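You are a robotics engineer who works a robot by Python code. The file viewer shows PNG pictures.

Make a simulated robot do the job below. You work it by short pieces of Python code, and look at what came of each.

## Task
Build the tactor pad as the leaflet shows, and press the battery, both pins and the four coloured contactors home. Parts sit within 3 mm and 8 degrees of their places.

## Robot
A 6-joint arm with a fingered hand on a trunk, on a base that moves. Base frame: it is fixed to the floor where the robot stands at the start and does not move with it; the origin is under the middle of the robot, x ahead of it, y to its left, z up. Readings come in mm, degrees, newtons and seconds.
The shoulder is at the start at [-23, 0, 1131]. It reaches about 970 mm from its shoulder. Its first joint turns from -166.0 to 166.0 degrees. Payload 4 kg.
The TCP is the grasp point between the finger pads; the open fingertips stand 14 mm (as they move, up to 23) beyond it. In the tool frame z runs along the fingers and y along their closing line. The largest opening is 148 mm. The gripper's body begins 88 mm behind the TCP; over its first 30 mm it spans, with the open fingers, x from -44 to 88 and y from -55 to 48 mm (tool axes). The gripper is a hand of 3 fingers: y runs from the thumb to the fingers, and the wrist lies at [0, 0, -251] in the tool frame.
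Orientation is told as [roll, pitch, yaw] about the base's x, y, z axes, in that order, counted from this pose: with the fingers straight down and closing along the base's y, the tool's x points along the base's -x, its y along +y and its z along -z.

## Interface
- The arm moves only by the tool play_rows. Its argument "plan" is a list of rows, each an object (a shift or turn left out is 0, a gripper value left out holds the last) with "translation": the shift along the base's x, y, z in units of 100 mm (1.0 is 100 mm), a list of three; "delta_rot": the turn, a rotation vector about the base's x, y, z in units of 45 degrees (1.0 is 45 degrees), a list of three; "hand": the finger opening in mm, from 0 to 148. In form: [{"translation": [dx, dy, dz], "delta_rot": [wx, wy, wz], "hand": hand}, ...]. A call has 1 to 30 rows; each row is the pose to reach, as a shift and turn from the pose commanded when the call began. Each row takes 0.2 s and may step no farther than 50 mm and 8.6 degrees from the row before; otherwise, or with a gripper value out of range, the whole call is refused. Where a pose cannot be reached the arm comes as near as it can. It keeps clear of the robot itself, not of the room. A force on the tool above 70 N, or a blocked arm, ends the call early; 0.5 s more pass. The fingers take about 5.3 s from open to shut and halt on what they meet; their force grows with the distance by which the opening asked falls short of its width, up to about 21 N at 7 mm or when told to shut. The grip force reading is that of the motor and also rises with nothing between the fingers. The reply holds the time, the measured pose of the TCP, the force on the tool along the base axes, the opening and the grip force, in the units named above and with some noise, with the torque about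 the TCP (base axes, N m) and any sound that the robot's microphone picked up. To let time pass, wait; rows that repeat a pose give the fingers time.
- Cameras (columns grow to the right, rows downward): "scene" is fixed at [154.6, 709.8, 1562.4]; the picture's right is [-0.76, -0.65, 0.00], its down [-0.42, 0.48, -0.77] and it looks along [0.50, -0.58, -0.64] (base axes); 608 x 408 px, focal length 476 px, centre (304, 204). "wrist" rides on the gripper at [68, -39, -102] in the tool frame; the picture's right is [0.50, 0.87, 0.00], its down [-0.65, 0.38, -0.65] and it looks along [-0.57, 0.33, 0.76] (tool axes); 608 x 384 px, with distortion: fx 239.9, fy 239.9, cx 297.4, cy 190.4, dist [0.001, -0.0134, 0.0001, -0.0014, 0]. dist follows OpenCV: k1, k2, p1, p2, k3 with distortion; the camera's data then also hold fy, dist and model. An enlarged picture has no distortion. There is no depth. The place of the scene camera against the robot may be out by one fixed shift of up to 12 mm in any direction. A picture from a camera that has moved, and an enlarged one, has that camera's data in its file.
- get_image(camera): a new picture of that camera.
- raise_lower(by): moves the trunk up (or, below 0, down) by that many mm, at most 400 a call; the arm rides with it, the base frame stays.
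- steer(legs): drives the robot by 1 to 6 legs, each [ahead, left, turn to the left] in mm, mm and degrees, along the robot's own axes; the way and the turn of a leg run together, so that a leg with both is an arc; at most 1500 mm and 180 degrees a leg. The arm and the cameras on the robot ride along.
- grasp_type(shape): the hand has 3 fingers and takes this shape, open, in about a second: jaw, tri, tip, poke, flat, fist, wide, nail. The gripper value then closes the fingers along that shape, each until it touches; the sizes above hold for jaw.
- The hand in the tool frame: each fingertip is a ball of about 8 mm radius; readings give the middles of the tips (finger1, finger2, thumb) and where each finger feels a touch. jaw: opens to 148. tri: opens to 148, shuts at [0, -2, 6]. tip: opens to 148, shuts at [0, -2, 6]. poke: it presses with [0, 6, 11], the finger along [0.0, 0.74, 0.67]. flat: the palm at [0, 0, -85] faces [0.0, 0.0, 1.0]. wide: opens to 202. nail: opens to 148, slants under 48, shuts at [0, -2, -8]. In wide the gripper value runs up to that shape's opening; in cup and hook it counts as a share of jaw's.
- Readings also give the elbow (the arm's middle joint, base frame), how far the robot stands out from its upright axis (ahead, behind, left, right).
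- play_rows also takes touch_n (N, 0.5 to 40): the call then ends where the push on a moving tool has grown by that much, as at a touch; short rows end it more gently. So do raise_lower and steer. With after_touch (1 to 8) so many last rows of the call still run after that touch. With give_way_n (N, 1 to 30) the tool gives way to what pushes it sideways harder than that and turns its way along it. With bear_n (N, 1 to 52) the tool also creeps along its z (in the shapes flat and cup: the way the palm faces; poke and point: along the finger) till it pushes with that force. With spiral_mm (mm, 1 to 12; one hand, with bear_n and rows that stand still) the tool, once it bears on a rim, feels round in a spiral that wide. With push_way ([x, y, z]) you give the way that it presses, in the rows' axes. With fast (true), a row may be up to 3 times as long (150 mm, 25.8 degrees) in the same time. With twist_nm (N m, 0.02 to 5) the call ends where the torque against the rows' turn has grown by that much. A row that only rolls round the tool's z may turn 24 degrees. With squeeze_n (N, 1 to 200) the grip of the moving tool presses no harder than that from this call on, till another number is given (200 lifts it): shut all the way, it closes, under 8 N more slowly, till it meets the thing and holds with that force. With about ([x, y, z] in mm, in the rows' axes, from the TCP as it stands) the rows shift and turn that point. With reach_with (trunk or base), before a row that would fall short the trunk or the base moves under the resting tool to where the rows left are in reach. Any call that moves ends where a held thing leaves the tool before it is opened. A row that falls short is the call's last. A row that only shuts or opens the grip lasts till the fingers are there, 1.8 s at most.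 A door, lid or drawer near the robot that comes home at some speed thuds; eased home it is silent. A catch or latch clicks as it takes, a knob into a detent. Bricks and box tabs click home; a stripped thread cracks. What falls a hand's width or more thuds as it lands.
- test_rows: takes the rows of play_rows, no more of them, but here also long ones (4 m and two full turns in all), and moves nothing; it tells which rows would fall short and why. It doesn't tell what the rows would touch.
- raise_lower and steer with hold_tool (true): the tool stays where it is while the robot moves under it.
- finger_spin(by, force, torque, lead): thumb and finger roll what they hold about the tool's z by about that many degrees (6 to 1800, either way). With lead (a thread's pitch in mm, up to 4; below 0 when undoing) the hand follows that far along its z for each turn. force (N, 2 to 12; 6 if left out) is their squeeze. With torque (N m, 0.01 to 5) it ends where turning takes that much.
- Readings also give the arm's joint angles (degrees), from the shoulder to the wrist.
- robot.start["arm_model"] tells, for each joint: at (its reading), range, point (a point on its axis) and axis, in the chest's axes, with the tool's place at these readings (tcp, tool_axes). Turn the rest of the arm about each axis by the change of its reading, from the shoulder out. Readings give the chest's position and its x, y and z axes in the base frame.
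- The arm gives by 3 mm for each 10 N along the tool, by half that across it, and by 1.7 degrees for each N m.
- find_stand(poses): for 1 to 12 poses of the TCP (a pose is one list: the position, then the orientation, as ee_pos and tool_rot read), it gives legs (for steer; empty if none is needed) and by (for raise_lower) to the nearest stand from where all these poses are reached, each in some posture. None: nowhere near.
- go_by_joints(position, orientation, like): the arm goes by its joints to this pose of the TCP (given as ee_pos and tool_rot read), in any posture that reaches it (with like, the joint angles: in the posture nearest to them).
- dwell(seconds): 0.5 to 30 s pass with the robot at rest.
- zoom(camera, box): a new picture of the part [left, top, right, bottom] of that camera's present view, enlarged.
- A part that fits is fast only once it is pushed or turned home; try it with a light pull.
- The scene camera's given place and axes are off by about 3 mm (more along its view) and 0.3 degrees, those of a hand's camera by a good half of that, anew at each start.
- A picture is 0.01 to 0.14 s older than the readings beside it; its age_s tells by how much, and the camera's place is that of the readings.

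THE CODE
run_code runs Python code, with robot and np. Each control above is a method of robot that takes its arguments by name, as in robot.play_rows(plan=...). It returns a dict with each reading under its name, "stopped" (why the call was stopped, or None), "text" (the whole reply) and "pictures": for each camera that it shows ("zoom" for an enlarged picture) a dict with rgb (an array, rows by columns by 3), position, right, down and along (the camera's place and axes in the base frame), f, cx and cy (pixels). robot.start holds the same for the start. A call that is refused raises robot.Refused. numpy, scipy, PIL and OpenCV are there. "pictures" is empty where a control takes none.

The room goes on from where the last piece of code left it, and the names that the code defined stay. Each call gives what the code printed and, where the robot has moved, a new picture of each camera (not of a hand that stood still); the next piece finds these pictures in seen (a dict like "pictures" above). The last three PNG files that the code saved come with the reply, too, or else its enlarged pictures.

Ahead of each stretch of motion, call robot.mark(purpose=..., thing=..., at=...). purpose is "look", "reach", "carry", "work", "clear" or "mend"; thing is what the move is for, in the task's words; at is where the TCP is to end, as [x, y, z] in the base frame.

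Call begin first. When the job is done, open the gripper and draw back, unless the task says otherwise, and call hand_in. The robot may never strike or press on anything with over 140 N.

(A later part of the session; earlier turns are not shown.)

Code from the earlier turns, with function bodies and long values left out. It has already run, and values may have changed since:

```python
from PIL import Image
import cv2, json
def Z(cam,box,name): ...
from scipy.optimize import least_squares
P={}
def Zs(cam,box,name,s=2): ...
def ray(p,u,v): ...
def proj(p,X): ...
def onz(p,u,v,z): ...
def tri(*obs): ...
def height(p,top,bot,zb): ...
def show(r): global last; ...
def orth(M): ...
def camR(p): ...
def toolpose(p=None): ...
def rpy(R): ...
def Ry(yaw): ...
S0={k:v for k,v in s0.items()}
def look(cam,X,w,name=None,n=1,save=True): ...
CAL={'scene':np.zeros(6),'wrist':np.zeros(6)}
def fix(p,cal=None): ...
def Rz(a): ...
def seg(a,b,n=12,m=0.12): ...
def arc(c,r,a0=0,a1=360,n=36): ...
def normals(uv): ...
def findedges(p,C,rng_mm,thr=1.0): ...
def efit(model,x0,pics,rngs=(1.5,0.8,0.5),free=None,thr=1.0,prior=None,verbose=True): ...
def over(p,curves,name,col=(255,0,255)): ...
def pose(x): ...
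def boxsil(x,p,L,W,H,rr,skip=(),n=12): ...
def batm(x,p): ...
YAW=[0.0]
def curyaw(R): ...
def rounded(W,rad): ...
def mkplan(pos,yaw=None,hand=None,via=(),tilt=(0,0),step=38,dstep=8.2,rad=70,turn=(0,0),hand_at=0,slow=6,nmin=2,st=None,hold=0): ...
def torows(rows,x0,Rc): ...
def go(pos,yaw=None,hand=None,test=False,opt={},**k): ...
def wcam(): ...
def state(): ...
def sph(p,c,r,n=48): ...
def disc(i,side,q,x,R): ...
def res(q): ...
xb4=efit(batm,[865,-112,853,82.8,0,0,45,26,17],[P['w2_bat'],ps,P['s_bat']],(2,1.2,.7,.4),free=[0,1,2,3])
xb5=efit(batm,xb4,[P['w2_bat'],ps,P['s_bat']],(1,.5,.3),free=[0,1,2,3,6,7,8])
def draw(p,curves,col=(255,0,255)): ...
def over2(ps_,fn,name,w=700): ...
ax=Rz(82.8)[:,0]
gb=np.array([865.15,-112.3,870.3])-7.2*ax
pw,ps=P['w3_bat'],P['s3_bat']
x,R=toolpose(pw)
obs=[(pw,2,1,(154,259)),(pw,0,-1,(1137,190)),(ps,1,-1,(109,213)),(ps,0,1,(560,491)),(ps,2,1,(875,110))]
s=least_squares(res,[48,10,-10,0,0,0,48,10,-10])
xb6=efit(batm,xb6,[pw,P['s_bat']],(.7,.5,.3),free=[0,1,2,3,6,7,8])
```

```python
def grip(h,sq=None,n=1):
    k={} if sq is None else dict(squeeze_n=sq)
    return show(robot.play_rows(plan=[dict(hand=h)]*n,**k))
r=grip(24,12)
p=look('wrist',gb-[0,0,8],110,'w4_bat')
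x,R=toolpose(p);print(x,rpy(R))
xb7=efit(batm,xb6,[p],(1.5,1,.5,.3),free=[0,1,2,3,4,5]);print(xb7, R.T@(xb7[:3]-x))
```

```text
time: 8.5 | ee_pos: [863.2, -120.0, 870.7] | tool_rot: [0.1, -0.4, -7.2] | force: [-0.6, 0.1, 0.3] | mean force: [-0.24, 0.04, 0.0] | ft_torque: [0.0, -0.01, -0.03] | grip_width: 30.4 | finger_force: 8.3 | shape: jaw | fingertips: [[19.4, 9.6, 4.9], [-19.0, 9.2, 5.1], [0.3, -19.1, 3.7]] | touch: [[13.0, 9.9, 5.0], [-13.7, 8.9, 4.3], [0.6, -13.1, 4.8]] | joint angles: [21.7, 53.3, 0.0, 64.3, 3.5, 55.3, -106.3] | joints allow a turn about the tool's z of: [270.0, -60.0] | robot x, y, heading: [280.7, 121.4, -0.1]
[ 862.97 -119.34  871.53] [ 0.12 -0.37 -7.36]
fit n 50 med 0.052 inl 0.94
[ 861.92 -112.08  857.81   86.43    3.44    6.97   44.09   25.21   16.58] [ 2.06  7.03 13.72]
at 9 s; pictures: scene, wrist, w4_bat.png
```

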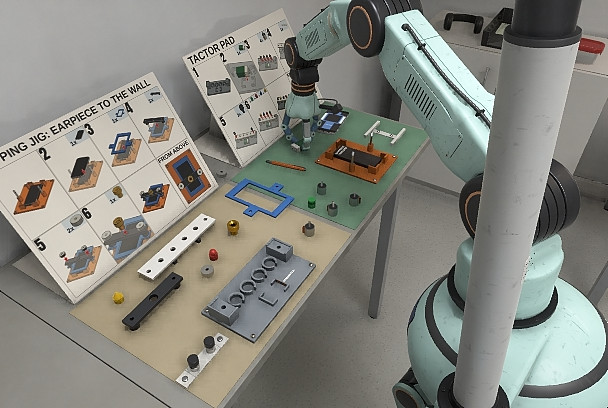

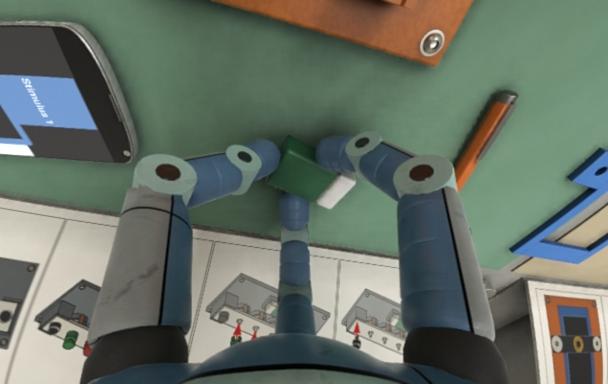

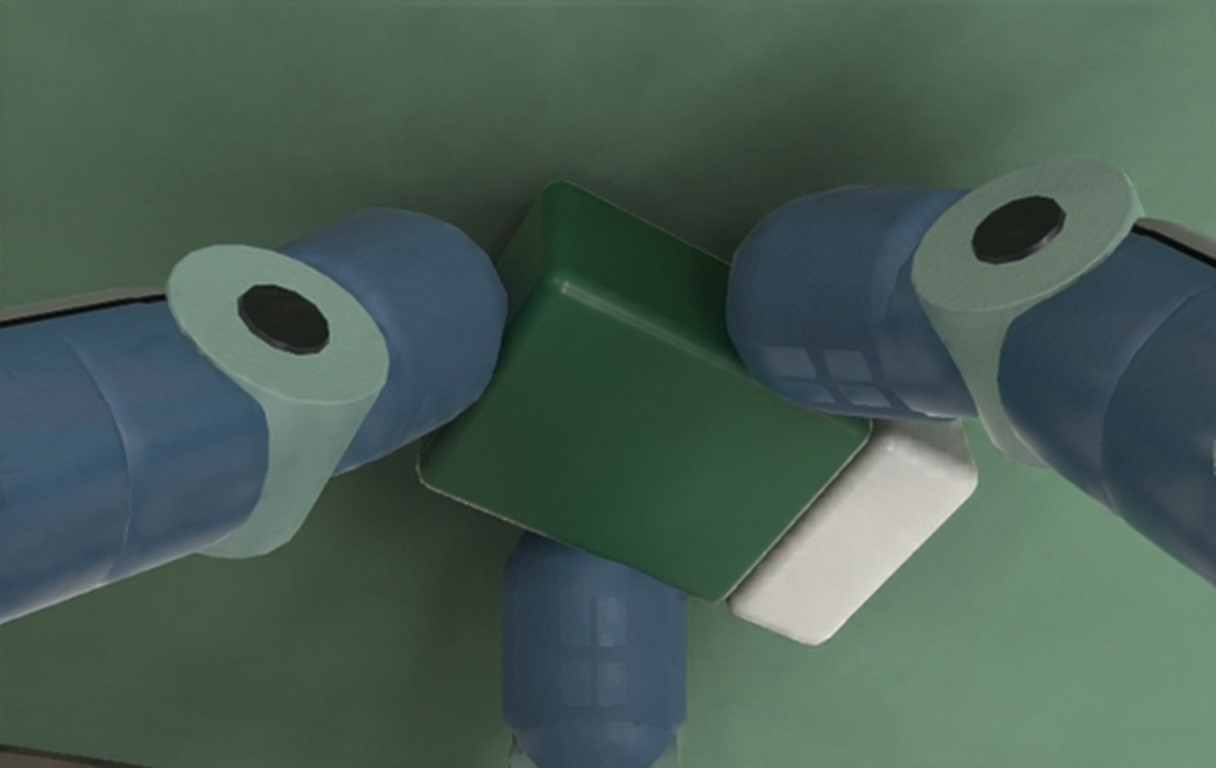

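```python
CAL['scene'][:3]=[-1.4,-9.8,-4.8]
for p in P.values(): fix(p)
sh=P['s_hold']
hc=np.mean([onz(sh,*uv,866.5) for uv in [(316,568),(517,672),(736,404),(542,309)]],0);print(hc)
TH=9.4;U=Rz(TH)[:,0];V=Rz(TH)[:,1]
t=hc+10.1*V;t[2]=897
robot.mark(purpose='carry',thing='battery',at=[float(t[0]),float(t[1]),877])
r=go(t,TH-180,via=[[860,-117,960],[t[0],t[1],965]],turn=(25,20),step=36)
p=look('wrist',hc,110,'w5_bat')
p=look('scene',hc+[0,0,12],130,'s5_bat',n=3)
```

```text
[572.81 298.12 866.5 ]
time: 13.8 | ee_pos: [571.0, 307.1, 897.3] | tool_rot: [0.2, 0.0, -170.6] | force: [0.2, 1.0, -0.6] | ft_torque: [0.03, -0.02, 0.03] | grip_width: 29.6 | finger_force: 12.0 | shape: jaw | fingertips: [[18.1, 10.9, 5.5], [-17.3, 11.0, 4.2], [-0.8, -16.9, 3.8]] | touch: [[12.5, 10.9, 5.3], [-14.0, 11.0, 5.6], [0.0, -11.9, 4.3]] | joint angles: [-31.2, 19.7, 0.0, 131.3, -10.1, 23.2, 120.9] | joints allow a turn about the tool's z of: [50.0, -290.0] | robot x, y, heading: [280.7, 121.4, -0.1]
TCP [572.04 307.51 897.27] [   0.14    0.1  -170.72] err [ 0.88 -0.58  0.27]
at 14 s; pictures: scene, wrist, w5_bat.png, s5_bat.png
```

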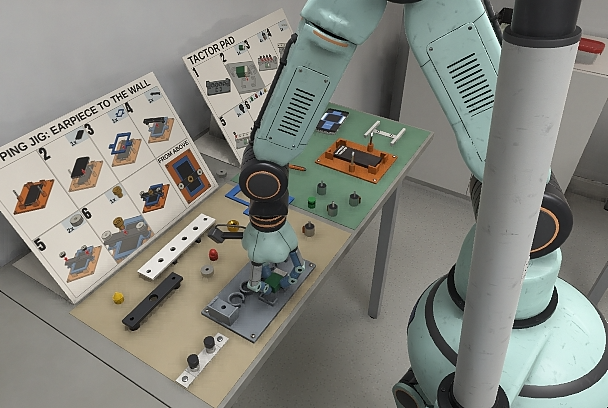

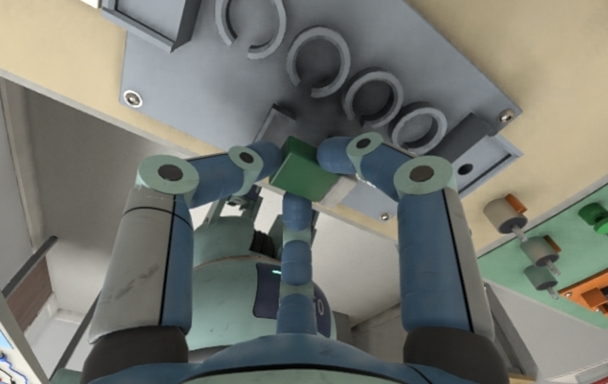

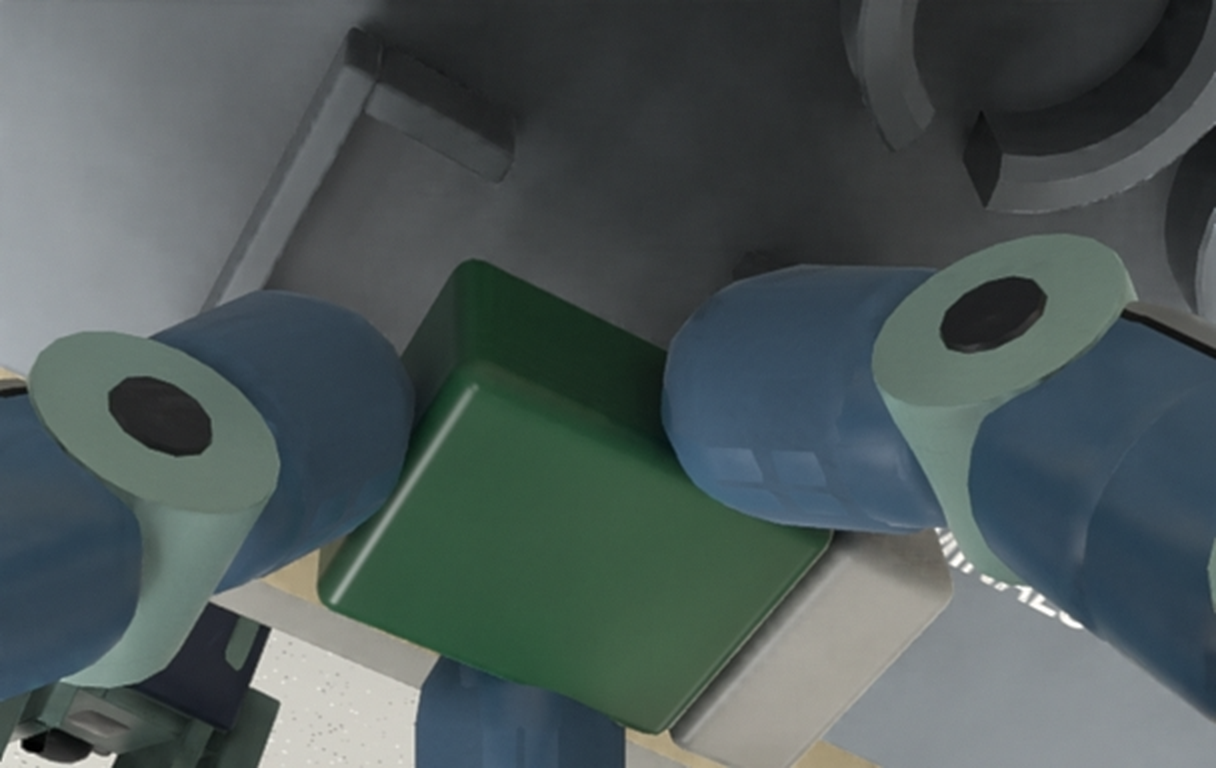

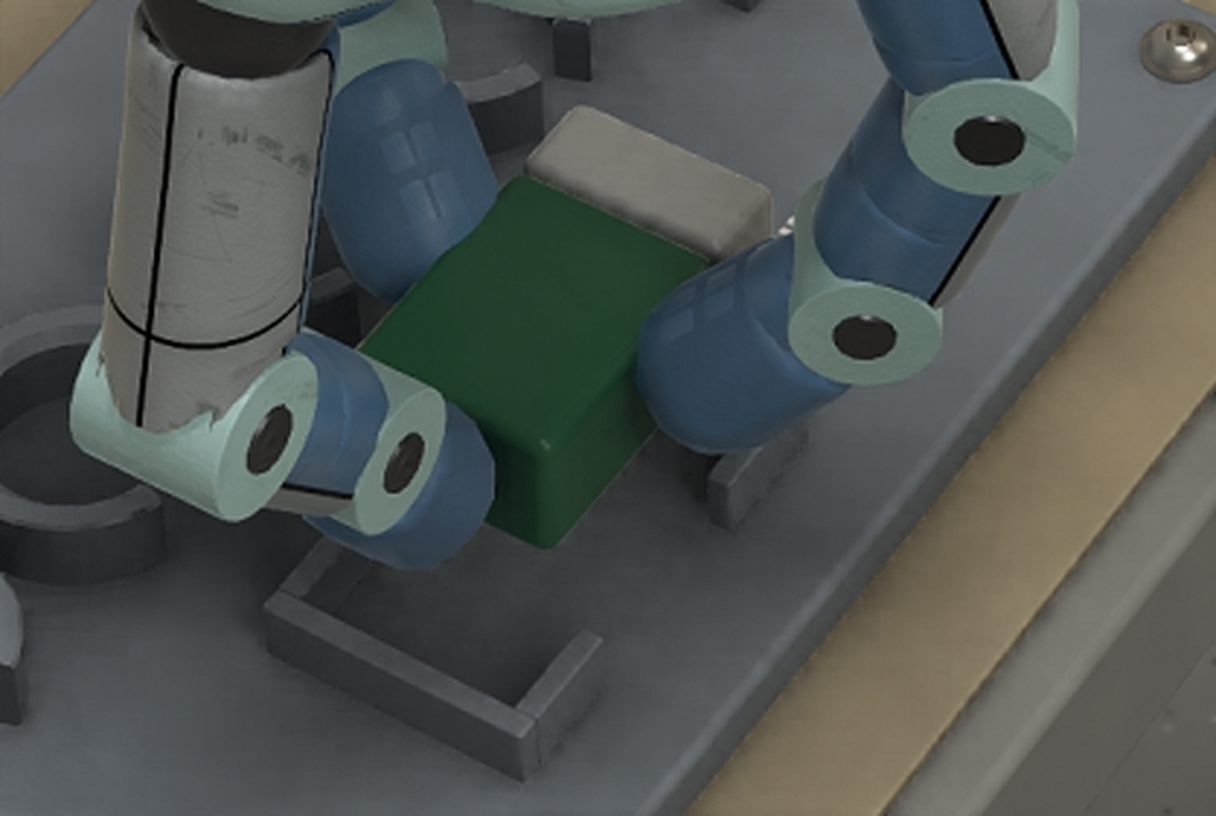

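```python
O=np.array([620,307,860.])
look('wrist',O+45*V,130,'w5_a',n=3,save=False);look('wrist',O-45*V,150,'w5_b',n=3,save=False)
look('wrist',O+70*V-55*U,120,'w5_c',n=3,save=False);look('wrist',[572,300,888],90,'w5_bat2',n=3,save=False)
look('wrist',[640,60,870],260,'w5_mot',n=2,save=False)
def ray_dir(p,X):
    d=p['position']-X;return d/np.linalg.norm(d)
# dims: pitch, ring R, ring H, hole y, hole z, hole r, holder cx, holder cy, half w, half l, wall h, plate front, plate back, plate half len, ring inner r
D0=np.array([36,15.5,10,88,22.5,4.2,-47,0,16.7,27.5,7,-80,39,105,11.7])
def basec(D,names):
    o=[]
    for nme in names:
        k=nme[0]
        if k=='R': o.append(arc([0,(int(nme[1])-1.5)*D[0],D[2]],D[1],-150,150,40))
        if k=='H': o.append(arc([0,D[3]*(1 if nme[1]=='+' else -1),D[4]],D[5],0,345,24))
        if k=='W':
            s=1 if nme[1]=='+' else -1;y=D[7]+s*D[9]
            if 'e' in nme:o.append(seg([D[6]-D[8],y,D[10]],[D[6]+D[8],y,D[10]],16))
            if 'h' in nme:o.append(seg([D[6]-4,y,D[10]],[D[6]+D[8],y,D[10]],16))
            if 'f' in nme:o.append(seg([D[6]-D[8],y,D[10]],[D[6]-D[8],y-s*14,D[10]],10))
            if 'b' in nme:o.append(seg([D[6]+D[8],y,D[10]],[D[6]+D[8],y-s*14,D[10]],10))
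            if 'g' in nme:o.append(seg([D[6]-4,y,0],[D[6]+D[8],y,0],12))
    return o
def xf(Cs,x): R=pose(x);return [C@R.T+x[:3] for C in Cs]
sb,sh=P['s_base'],P['s_hold']
sb['f_']=['R0','R1','R2','R3','H+','H-','W+efbg','W-efb'];sh['f_']=['R0','R1','R2','W+efbg','W-efb']
rc=np.array([onz(sb,*uv,870) for uv in [(445,470),(525,383),(600,299),(672,220)]]);print(rc)
x0=np.r_[rc.mean(0)-[0,0,10],9.4,0,0,D0]
def bm(x,p): return xf(basec(x[6:],p['f_']),x)
xs=efit(bm,x0,[sb,sh],(1.2,.8,.5,.4),free=[0,1,3,6,7,9,10,11,12,13,14,15]);print(xs)
over(sh,bm(xs,sh),'a')
P['w5_a']['f_']=['R2','R3','W+hg'];P['w5_b']['f_']=['R0','R1','H-'];P['w5_bat']['f_']=['W+hg']
over(P['w5_a'],bm(xs,P['w5_a']),'b');over(P['w5_b'],bm(xs,P['w5_b']),'c')
```

```text
[[609.94 359.8  870.  ]
 [615.48 324.72 870.  ]
 [621.6  289.42 870.  ]
 [627.33 254.2  870.  ]]
fit n 496 med 0.1 inl 0.8
[619.27 306.48 860.     9.3    0.     0.    35.68  15.56  10.    87.27  22.53   4.28 -47.17   0.78  16.46  26.12   7.   -80.    39.   105.    11.7 ]
at 14 s; pictures: a.png, b.png, c.png
```

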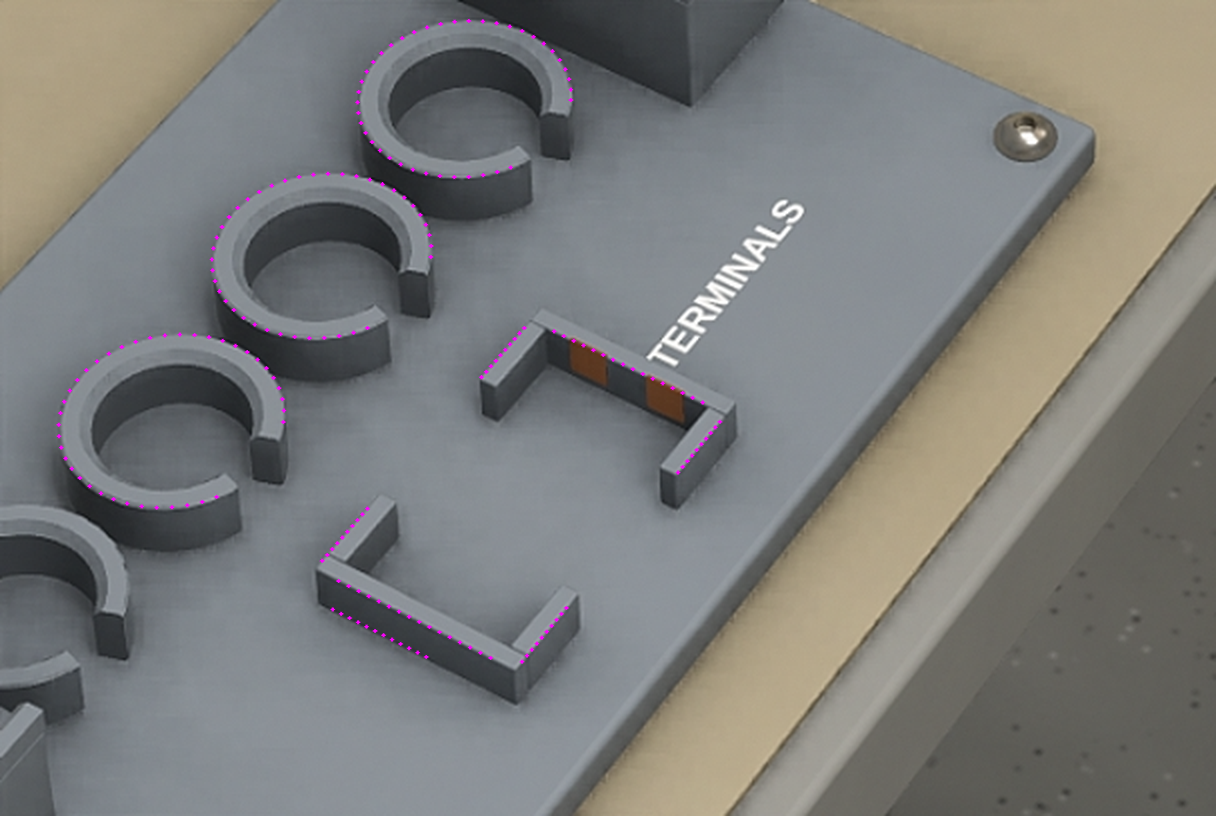

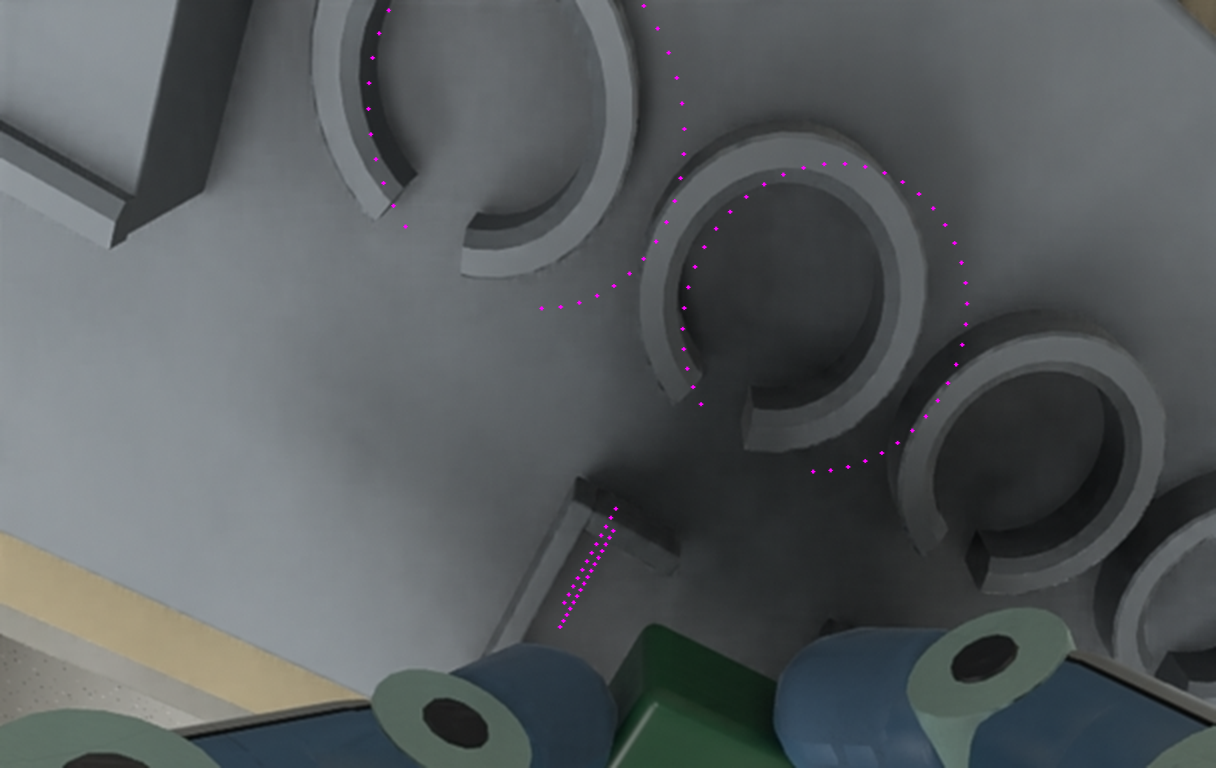

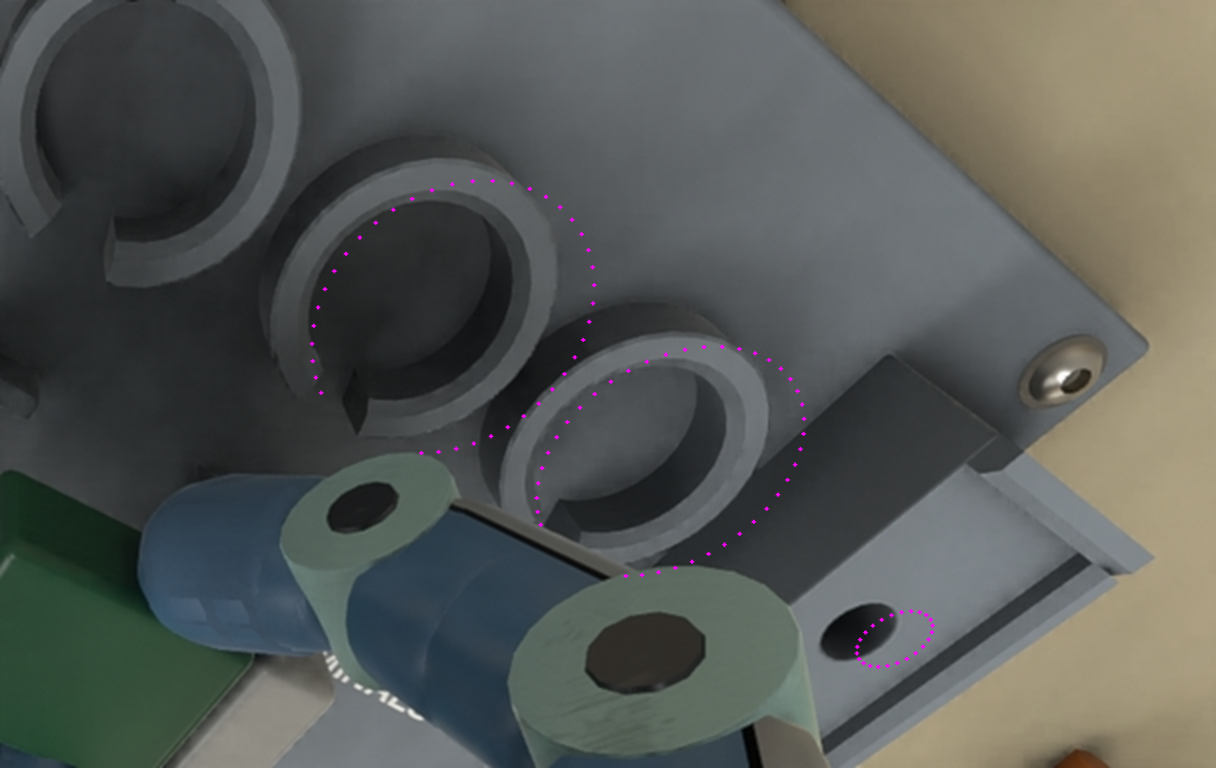

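```python
d=np.array([865,-112,870.])-S0['position'];d/=np.linalg.norm(d)
CAL['scene'][:3]=np.array([-1.4,-9.8,-4.8])-10*d;print(CAL)
for p in P.values(): fix(p)
rc=np.array([onz(sb,*uv,869) for uv in [(445,470),(525,383),(600,299),(672,220)]]);print(np.linalg.norm(rc[0]-rc[3])/3)
D=np.array([36,15.6,10,88,22.5,4.25,-47.4,-1,16.75,27.6,7,-80,39,105,11.7])
xs=efit(bm,np.r_[rc.mean(0)-[0,0,10],9.3,0,0,D],[sb,sh],(.8,.5,.35),free=[0,1,2,3]);print(xs[:6])
ws=[P['w5_a'],P['w5_b'],P['w5_bat']]
c2=onz(ws[0],782,292,869);c0=onz(ws[1],634,450,869);print(c2,c0,np.linalg.norm(c2-c0))
xw=efit(bm,np.r_[c2-18*V-[0,0,10],9.3,0,0,D],ws,(1,.6,.35,.25),free=range(6));print(xw[:6])
def jm(x,p): return xf(basec(x[12:],p['f_']),x[:6] if p['cam']=='scene' else x[6:12])
xj=efit(jm,np.r_[xs[:6],xw[:6],D],ws+[sb,sh],(.5,.35,.3),free=[0,1,2,3,6,7,8,9,10,11]+[12+i for i in(1,3,4,5,6,7,8,9,10)],thr=.4);print(xj[:6],xj[6:12],xj[12:])
over(sh,jm(xj,sh),'a');over(ws[0],jm(xj,ws[0]),'b')
```

```text
{'scene': array([-6.91, -3.42,  0.57,  0.  ,  0.  ,  0.  ]), 'wrist': array([0., 0., 0., 0., 0., 0.])}
36.00646042462537
fit n 485 med 0.172 inl 0.6
[617.13 309.99 860.34   9.21   0.     0.  ]
[616.19 330.   869.  ] [626.74 258.34 869.  ] 72.43629727845074
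fit n 209 med 0.074 inl 0.96
[618.13 311.66 859.55   8.73  -0.07  -0.68]
fit n 714 med 0.074 inl 0.82
[617.53 309.69 859.8    9.27   0.     0.  ] [617.89 311.49 859.36   8.55  -0.17   0.24] [ 36.    15.71  10.    87.97  22.64   4.32 -47.25  -1.04  16.62  27.65   6.33 -80.    39.   105.    11.7 ]
at 14 s; pictures: a.png, b.png
```

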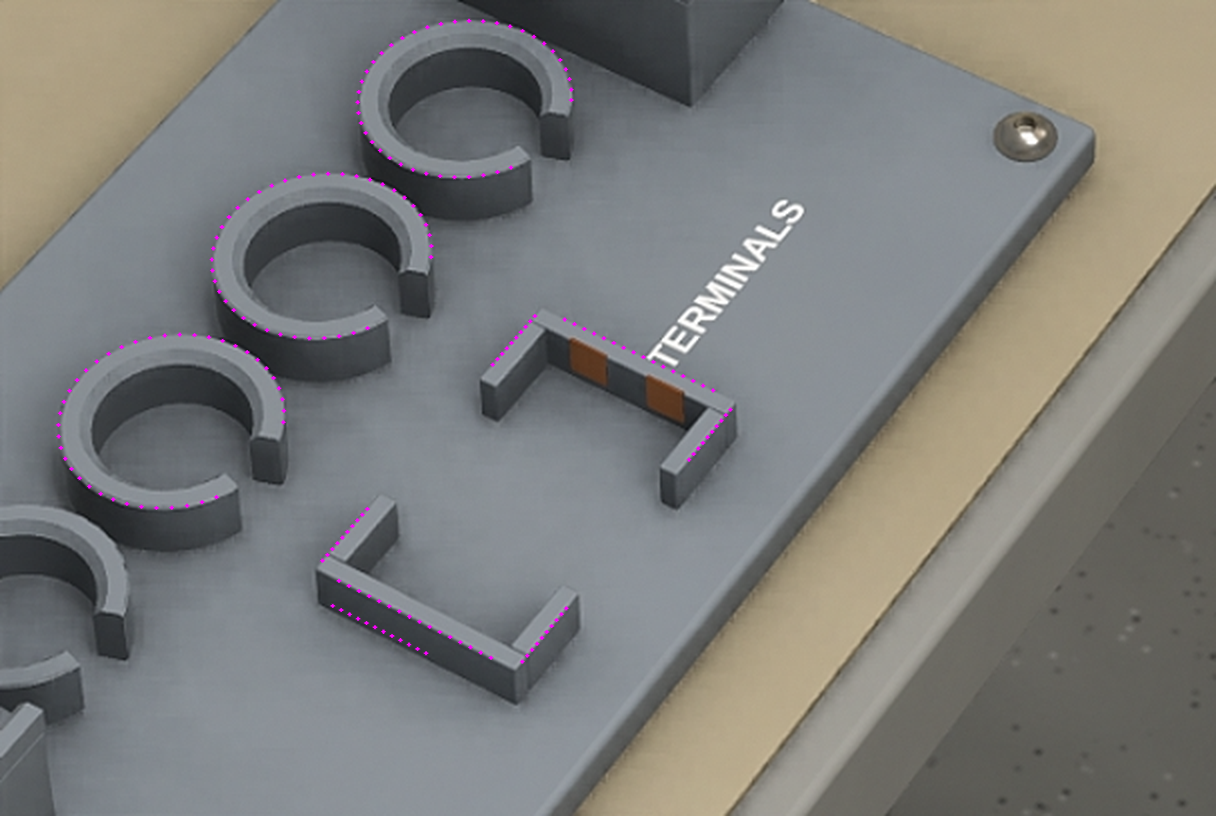

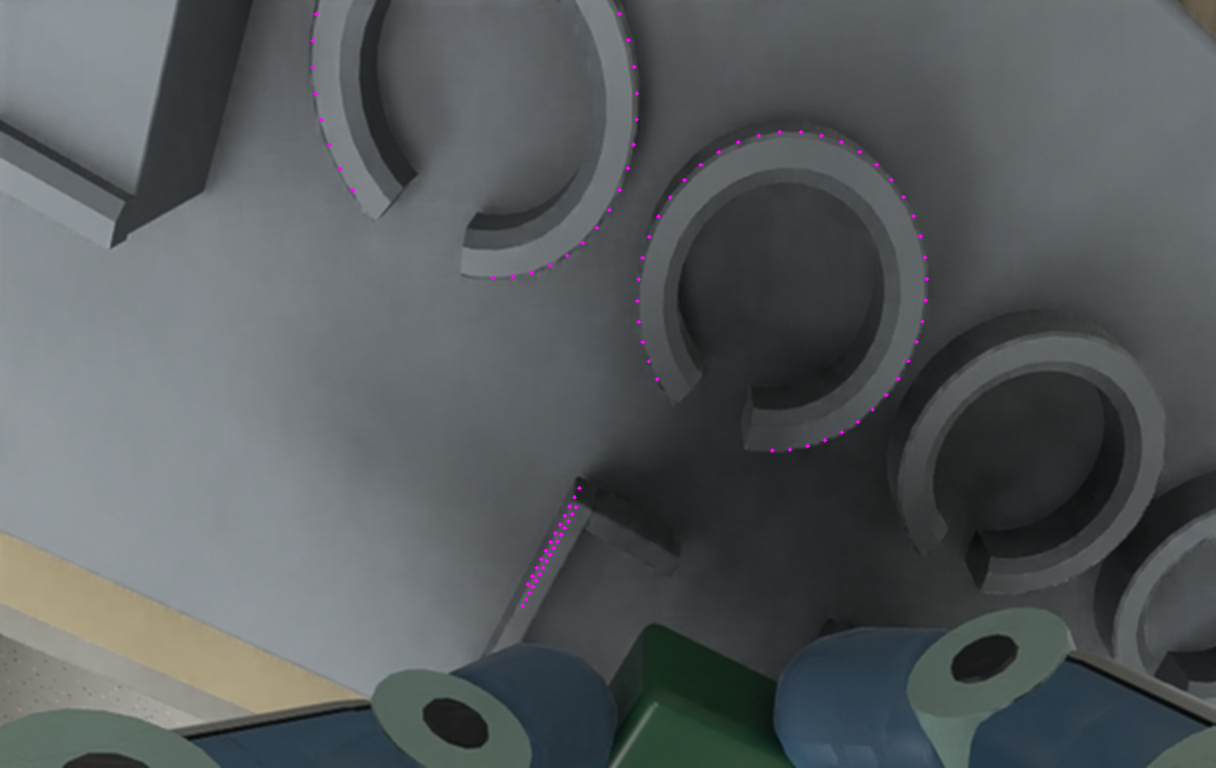

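```python
def bright(p,name,box=None,k=1,lo=1,hi=99):
    im=p['big'] if isinstance(p,dict) else p
    if box: im=im[box[1]:box[3],box[0]:box[2]]
    im=im.astype(float);a,b=np.percentile(im,[lo,hi]);im=np.clip((im-a)/(b-a),0,1)**.7*255
    im=Image.fromarray(im.astype(np.uint8));im=im.resize((im.width*k,im.height*k),Image.BICUBIC)
    if name: im.save(name+'.png')
    return np.array(im)
def inB(p,x):
    q={k:v for k,v in p.items() if k!='_c'};R=pose(x)
    q['position']=R.T@(p['position']-x[:3])
    for k in('right','down','along'): q[k]=R.T@p[k]
    return q
wa,wb_,wt_=ws
pairs=[('wall top',(wt_,346,67),(sh,316,568)),('wall bot',(wt_,355,27),(sh,318,603)),('wall in',(wt_,378,81),(sh,327,556)),('side in',(wt_,499,182),(sh,397,505)),
('R1',(wb_,359,434),(sh,431,273)),('R2',(wa,745,449),(sh,283,439)),('R3',(wa,462,275),(sh,126,615)),('T-',(wb_,891,353),(sb,652,160)),('T+',(wa,205,189),(sb,466,588)),('H-',(wb_,859,631),(sb,735,117))]
for n,a,b in pairs: print(n,tri((inB(a[0],xj[6:12]),*a[1:]),(inB(b[0],xj[:6]),*b[1:])),tri((inB(a[0],xw),*a[1:]),(inB(b[0],xj[:6]),*b[1:])))
Image.fromarray(P['w5_c']['big']).save('a.png')
print({k:v for k,v in wa.items() if k in('f','cx','cy','fy')})
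```

```text
wall top (array([-31.78,  27.47,   8.18]), [0.18, 0.18]) (array([-31.86,  27.47,   8.31]), [0.26, 0.26])
wall bot (array([-31.48,  27.43,   0.44]), [0.16, 0.16]) (array([-31.63,  27.47,   0.67]), [0.26, 0.26])
wall in (array([-31.64,  24.73,   7.8 ]), [0.19, 0.19]) (array([-31.74,  24.73,   7.94]), [0.27, 0.27])
side in (array([-34.38,  12.04,   7.27]), [0.17, 0.17]) (array([-34.5 ,  12.06,   7.48]), [0.27, 0.27])
R1 (array([-14.98, -23.71,   9.14]), [0.18, 0.18]) (array([-15.1 , -23.65,   9.36]), [0.11, 0.11])
R2 (array([-15.28,  12.73,   9.81]), [0.19, 0.19]) (array([-15.32,  12.68,   9.84]), [0.13, 0.13])
R3 (array([-15.25,  48.94,   9.89]), [0.19, 0.19]) (array([-15.23,  48.87,   9.82]), [0.16, 0.16])
T- (array([ 24.85, -78.48,  -0.5 ]), [0.01, 0.01]) (array([ 24.33, -77.73,   0.22]), [0.14, 0.14])
T+ (array([-24.19,  77.26,   0.52]), [0.07, 0.07]) (array([-24.24,  77.27,   0.58]), [0.11, 0.11])
H- (array([  0.12, -88.05,  22.52]), [0.01, 0.01]) (array([  0.02, -87.9 ,  22.62]), [0.05, 0.05])
{'f': 542.0, 'cx': 342.7, 'cy': 435.4}
at 14 s; pictures: a.png
```

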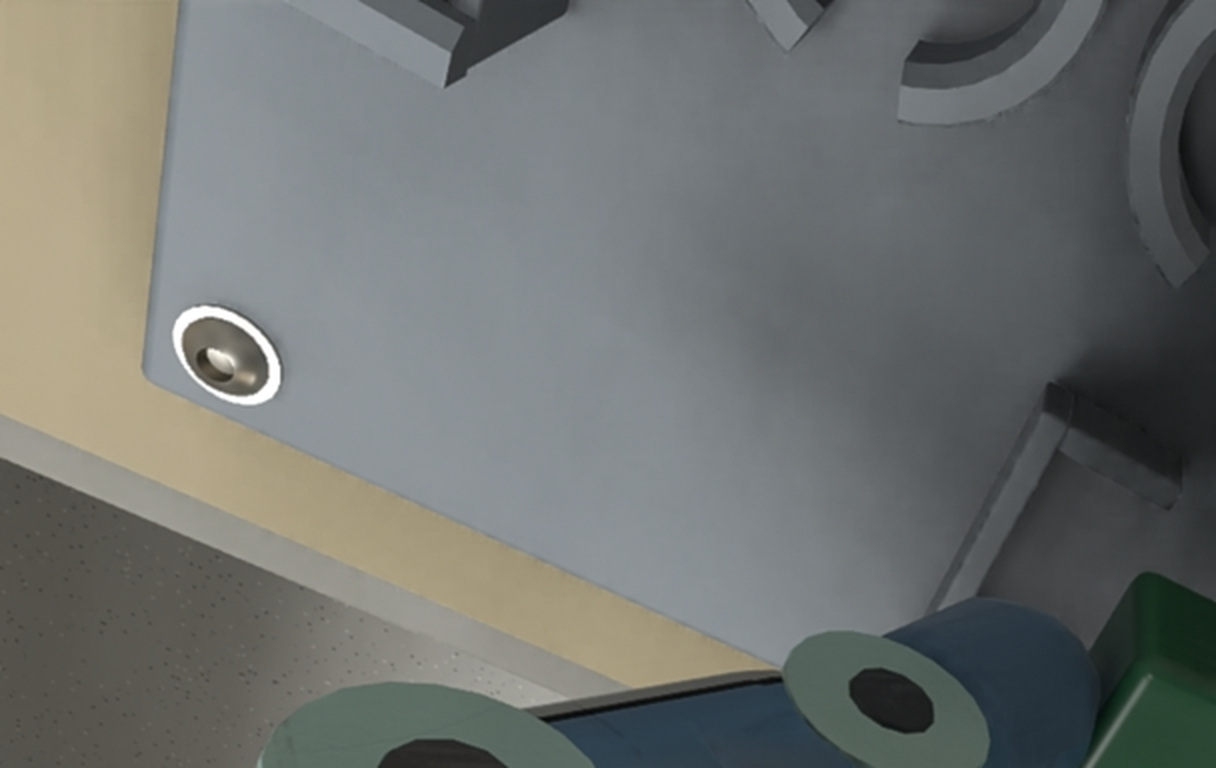

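```python
sB=inB(sb,xj[:6])
print([onz(sB,*uv,1) for uv in [(560,722),(954,238),(245,549)]], onz(inB(P['w5_c'],xw),227,355,.7),onz(inB(wb_,xw),1063,371,.7))
_basec=basec
def basec(D,names):
    o=[]
    for nme in names:
        if nme[0]=='S': o.append(arc([D[11] if nme[2]=='f' else D[12],D[13]*(1 if nme[1]=='+' else -1),.6],D[15],0,345,24))
        else: o+=_basec(D,[nme])
    return o
sf=onz(inB(P['w5_c'],xw),227,355,.7);sbk=onz(inB(wb_,xw),1063,371,.7)
D=np.array([36,15.65,10,88,22.6,4.3,-48,0,16.6,27.5,7.9,sf[0],sbk[0],(sf[1]-sbk[1])/2,11.7,4.9])
P['w5_c']['f_']=['S+f','W+hg'];wb_['f_']=['R0','R1','H-','S-b'];sb['f_']=['R0','R1','R2','R3','H+','H-','S+f','S-f'];sh['f_']=['R0','R1','R2','W+efbg','W-efb','S-f']
ws=[wa,wb_,wt_,P['w5_c']]
xj=efit(jm,np.r_[xj[:6],xw[:6],D],ws+[sb,sh],(.6,.45,.35,.3),free=[0,1,2,3,6,7,8,9,10,11]+[12+i for i in(1,4,5,6,7,8,9,10,11,12,13,15)],thr=.4);print(xj[:6],xj[6:12],xj[12:])
D=xj[12:].copy();XS=xj[:6].copy();xw=xj[6:12].copy()
pw,ps=inB(P['w5_bat2'],xw),inB(P['s5_bat'],XS)
c=tri((inB(wt_,xw),477,374),(ps,545,447));print('corner',c)
b0=np.r_[0,0,0,-89.3,0,0,44.2,25.3,16.6]
x,R=toolpose(pw);b0[:3]=pose(xw).T@(x+R@np.array([.2,8.8,16.3])-xw[:3])
b1=efit(batm,b0,[pw,ps],(1.5,1,.5,.3),free=[0,1,2,3]);print(b1)
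b2=efit(batm,b1,[pw,ps],(.5,.3,.25),free=range(9));print(b2)
over2([pw,ps],lambda p:batm(b2,p)+basec(D,['W+efbg']),'a',800)
```

```text
[array([-70.22,  98.25,   1.  ]), array([-70.18, -97.48,   1.  ]), array([33.79, 98.3 ,  1.  ])] [-71.13  98.79   0.7 ] [ 33.79 -97.66   0.7 ]
fit n 784 med 0.077 inl 0.82
[617.8  309.51 859.46   9.29   0.     0.  ] [617.75 311.46 859.42   8.57  -0.23   0.74] [ 36.    15.72  10.    88.    22.62   4.33 -48.04  -0.1   16.59  27.61   7.67 -70.01  34.35  98.11  11.7    4.82]
corner (array([-48.47,   3.37,  15.96]), [3.72, 3.72])
fit n 91 med 0.085 inl 0.82
[-46.25  -6.89  20.95 -88.02   0.     0.    44.2   25.3   16.6 ]
fit n 93 med 0.056 inl 0.91
[-45.82  -6.67  21.08 -88.05   1.17  -1.82  44.22  25.07  16.78]
at 14 s; pictures: a.png
```

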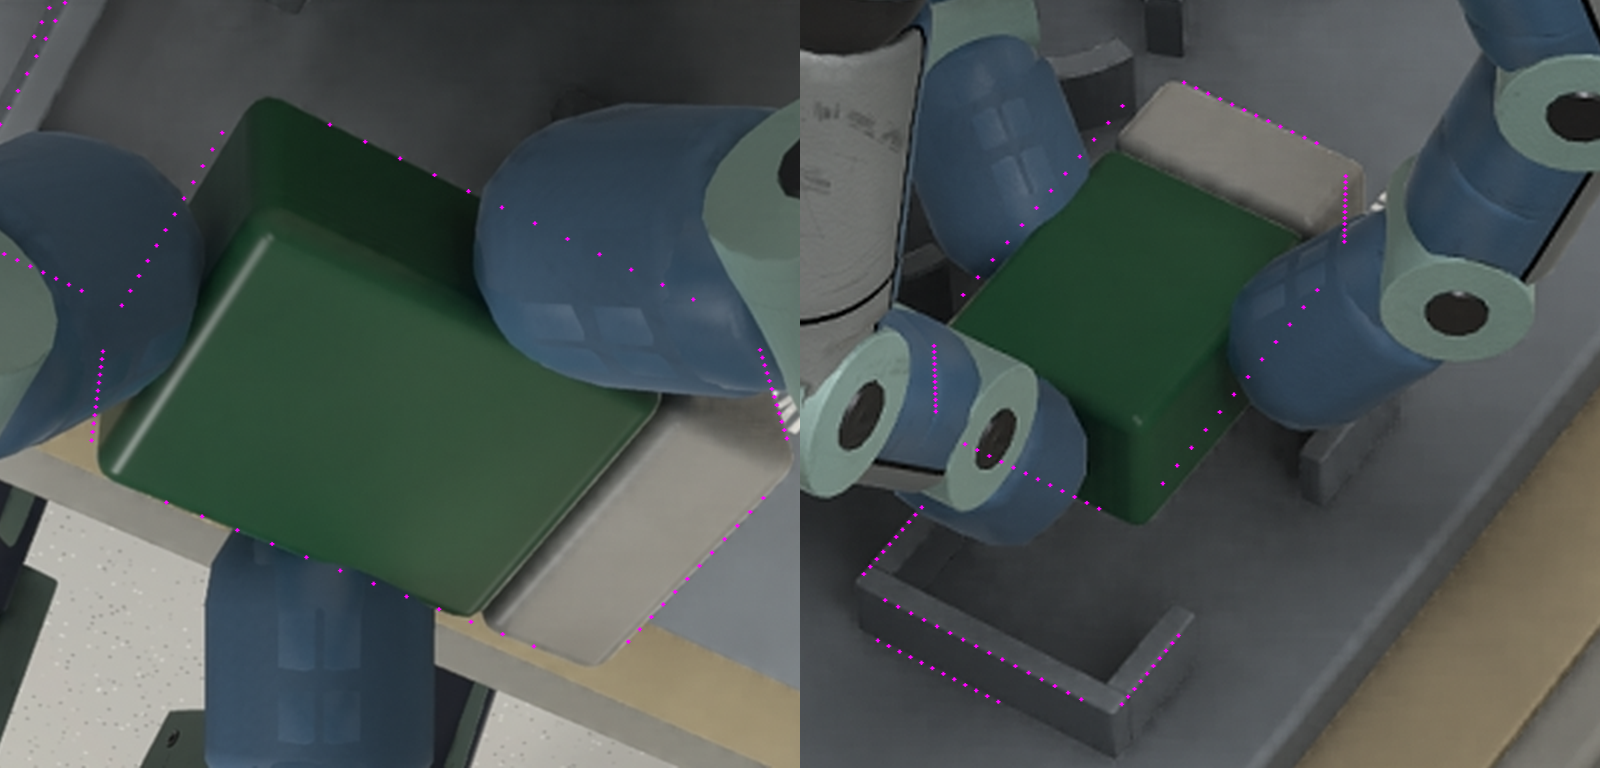

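```python
x1=xj.copy();x1[12+np.array([3,6,7,11,12,13])]=[88,-48,0,-70,34,98]
x1=efit(jm,x1,ws+[sb,sh],(.5,.4,.3,.3),free=list(range(12))+[12+i for i in(1,2,4,5,8,9,10,15)],thr=.4);print(x1[:6],x1[6:12],x1[12:])
def report(model,x,pics,rg=.5):
    for p in pics:
        o=[]
        for C in model(x,p):
            e,n,ok,sc=findedges(p,C,rg,.4);d=((e-proj(p,C))*n).sum(1)/sc
            o.append('%d:%.2f/%.2f'%(ok.sum(),np.median(d[ok]) if ok.any() else 0,np.std(d[ok]) if ok.any() else 0))
        print(p['cam'],p.get('f_'),o)
report(jm,x1,ws+[sb,sh])
D=x1[12:].copy();XS=x1[:6].copy();xw=x1[6:12].copy()
pw,ps=inB(P['w5_bat2'],xw),inB(P['s5_bat'],XS)
print('corner',tri((pw,113,470),(ps,545,447)))
b0=b1.copy();b0[:3]-=3.5*ray_dir(pw,b1[:3]);b0[6:]=[45,26,17]
b1=efit(batm,b0,[pw,ps],(1,.7,.5,.3),free=[0,1,2,3]);print(b1)
b2=efit(batm,b1,[pw,ps],(.5,.3,.25),free=range(9));print(b2)
x,R=toolpose(pw);print('TCP in B',pose(xw).T@(x-xw[:3]),rpy(pose(xw).T@R))
over2([pw,ps],lambda p:batm(b2,p),'a',800)
```

```text
fit n 784 med 0.082 inl 0.85
[618.14 309.15 859.12   9.25  -0.03  -0.3 ] [617.9  311.61 859.93   8.6    0.16   0.12] [ 36.    15.73   9.76  88.    22.53   4.32 -48.     0.    16.56  27.57   7.79 -70.    34.    98.    11.7    4.87]
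wrist ['R2', 'R3', 'W+hg'] ['40:-0.10/0.16', '24:-0.25/0.14', '16:0.08/0.04', '12:-0.10/0.03']
wrist ['R0', 'R1', 'H-', 'S-b'] ['40:0.02/0.14', '40:0.03/0.13', '24:0.03/0.05', '23:0.00/0.18']
wrist ['W+hg'] ['16:0.15/0.05', '12:-0.05/0.03']
wrist ['S+f', 'W+hg'] ['24:-0.05/0.10', '16:0.12/0.05', '12:-0.05/0.03']
scene ['R0', 'R1', 'R2', 'R3', 'H+', 'H-', 'S+f', 'S-f'] ['40:-0.04/0.20', '40:0.00/0.14', '40:-0.07/0.15', '40:0.00/0.19', '24:-0.03/0.11', '24:0.00/0.12', '24:0.00/0.16', '24:0.04/0.20']
scene ['R0', 'R1', 'R2', 'W+efbg', 'W-efb', 'S-f'] ['40:-0.02/0.13', '40:0.00/0.13', '40:-0.04/0.14', '16:-0.02/0.02', '10:0.04/0.03', '10:0.02/0.08', '12:0.05/0.03', '16:0.07/0.03', '10:-0.03/0.02', '10:-0.04/0.06', '24:0.07/0.12']
corner (array([-62.52,  22.87,  44.09]), [4.16, 4.16])
fit n 94 med 0.085 inl 0.84
[-46.79  -8.23  18.31 -89.76   0.     0.    45.    26.    17.  ]
fit n 100 med 0.032 inl 0.92
[-46.66  -7.91  19.42 -88.91   0.86  -0.27  44.89  25.76  16.35]
TCP in B [-46.02   2.92  37.26] [   0.32    0.19 -179.32]
at 14 s; pictures: a.png
```

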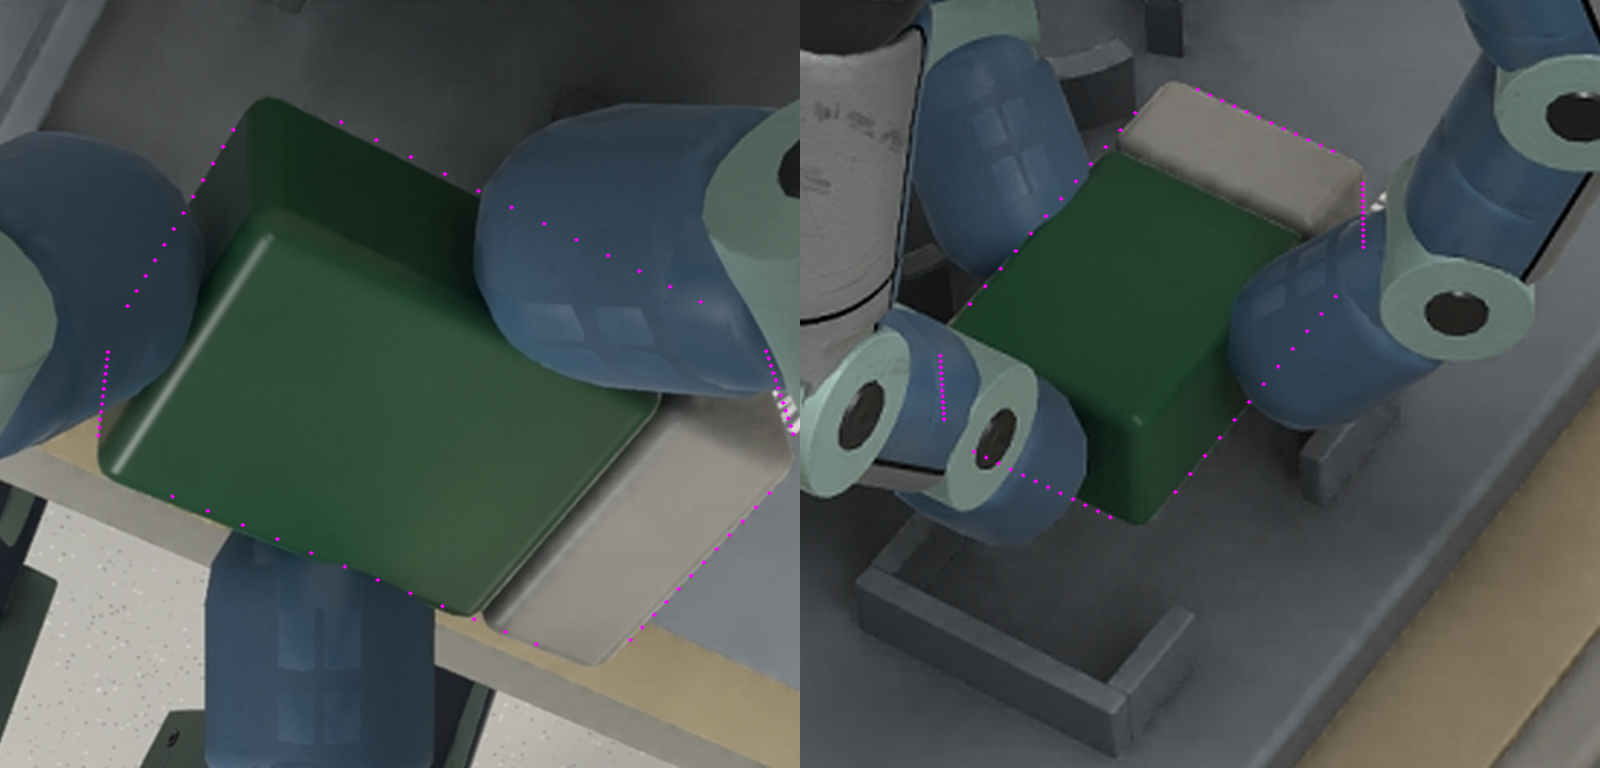

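```python
TH=9.0;U=Rz(TH)[:,0];V=Rz(TH)[:,1];ZZ=np.array([0,0,1.])
def mv(du=0,dv=0,dz=0,dyaw=0,hand=None,n=None,hold=0,tilt=(0,0),**opt):
    d=du*U+dv*V+dz*ZZ;w=tilt[0]*U+tilt[1]*V+dyaw*ZZ
    n=n or max(2,int(np.ceil(np.linalg.norm(d)/6)),int(np.ceil(abs(dyaw)/6)))
    rows=[dict(translation=[float(a) for a in d*k/n/100],delta_rot=[float(a) for a in w*k/n/45]) for k in range(1,n+1)]
    if hand is not None:
        for q in rows:q['hand']=hand
    rows+=[rows[-1]]*hold;YAW[0]+=dyaw
    r=show(robot.play_rows(plan=rows,**opt));x,R=state();print('TCP',x,rpy(R));return r
def B2W(b,x=None): x=xw if x is None else x;return pose(x)@np.array(b,float)+x[:3]
def regwrist(views,x0=None,rngs=(1.5,1,.6,.35,.3),tag='r'):
    global xw
    x0=xw if x0 is None else x0;pics=[]
    for i,(c,w,f) in enumerate(views):
        p=look('wrist',B2W(c,x0),w,tag+str(i),n=2,save=False);p['f_']=f;pics.append(p)
    m=lambda x,p: xf(basec(D,p['f_']),x)
    x=efit(m,x0,pics,rngs[:2],free=[0,1,2],thr=.4,verbose=False)
    x=efit(m,x,pics,rngs[1:],thr=.4);xw=x;print('base',x);report(m,x,pics)
    t,R=toolpose(pics[0]);print('TCP in B',pose(xw).T@(t-xw[:3]),rpy(pose(xw).T@R))
    return pics
r=mv(-1.2,9.5,-8.5,-0.7)
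VB=[([0,45,0],130,['R2','R3']),([0,-45,0],150,['R0','R1','H-','S-b']),([-55,70,0],120,['S+f'])]
pics=regwrist(VB)
pw=inB(look('wrist',B2W([-48,3,18]),90,'w6',n=3,save=False),xw);ps=inB(look('scene',B2W([-48,3,16],XS),120,'s6',n=3,save=False),XS)
b0=b2.copy();b0[:4]+=[-1.3,9.5,-8.5,-.7]
b1=efit(batm,b0,[pw,ps],(1.2,.7,.5,.3),free=[0,1,2,3]);print(b1)
b3=efit(batm,b1,[pw,ps],(.5,.3,.25),free=range(9));print(b3)
over2([pw,ps],lambda p:batm(b3,p),'a',800)
```

```text
time: 14.9 | ee_pos: [568.3, 315.8, 888.6] | tool_rot: [0.3, 0.1, -171.0] | force: [0.3, -0.8, -0.4] | ft_torque: [0.01, -0.01, 0.01] | grip_width: 29.1 | finger_force: 12.1 | shape: jaw | fingertips: [[18.1, 10.9, 5.5], [-17.3, 11.0, 4.2], [-0.8, -16.9, 3.8]] | touch: [[12.8, 11.0, 5.8], [-12.8, 11.3, 5.2], [0.3, -11.7, 5.7]] | joint angles: [-32.7, 21.2, 0.0, 131.1, -11.1, 22.0, 123.8] | joints allow a turn about the tool's z of: [50.0, -290.0] | robot x, y, heading: [280.7, 121.4, -0.1]
TCP [568.92 316.61 888.06] [   0.18    0.14 -171.07]
fit n 216 med 0.054 inl 0.87
base [618.35 312.18 859.55   8.65   0.19   0.03]
wrist ['R2', 'R3'] ['40:-0.01/0.12', '28:-0.22/0.18']
wrist ['R0', 'R1', 'H-', 'S-b'] ['37:0.02/0.17', '40:0.00/0.14', '24:0.00/0.05', '24:0.04/0.17']
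wrist ['S+f'] ['24:-0.02/0.09']
TCP in B [-48.2   11.92  28.47] [   0.37    0.13 -179.72]
fit n 90 med 0.114 inl 0.82
[-48.03   2.11  12.18 -87.69   0.86  -0.27  44.89  25.76  16.35]
fit n 86 med 0.047 inl 0.87
[-47.9    2.37  11.34 -88.8    5.78  -0.69  45.57  25.13  17.19]
at 15 s; pictures: scene, wrist, a.png
```

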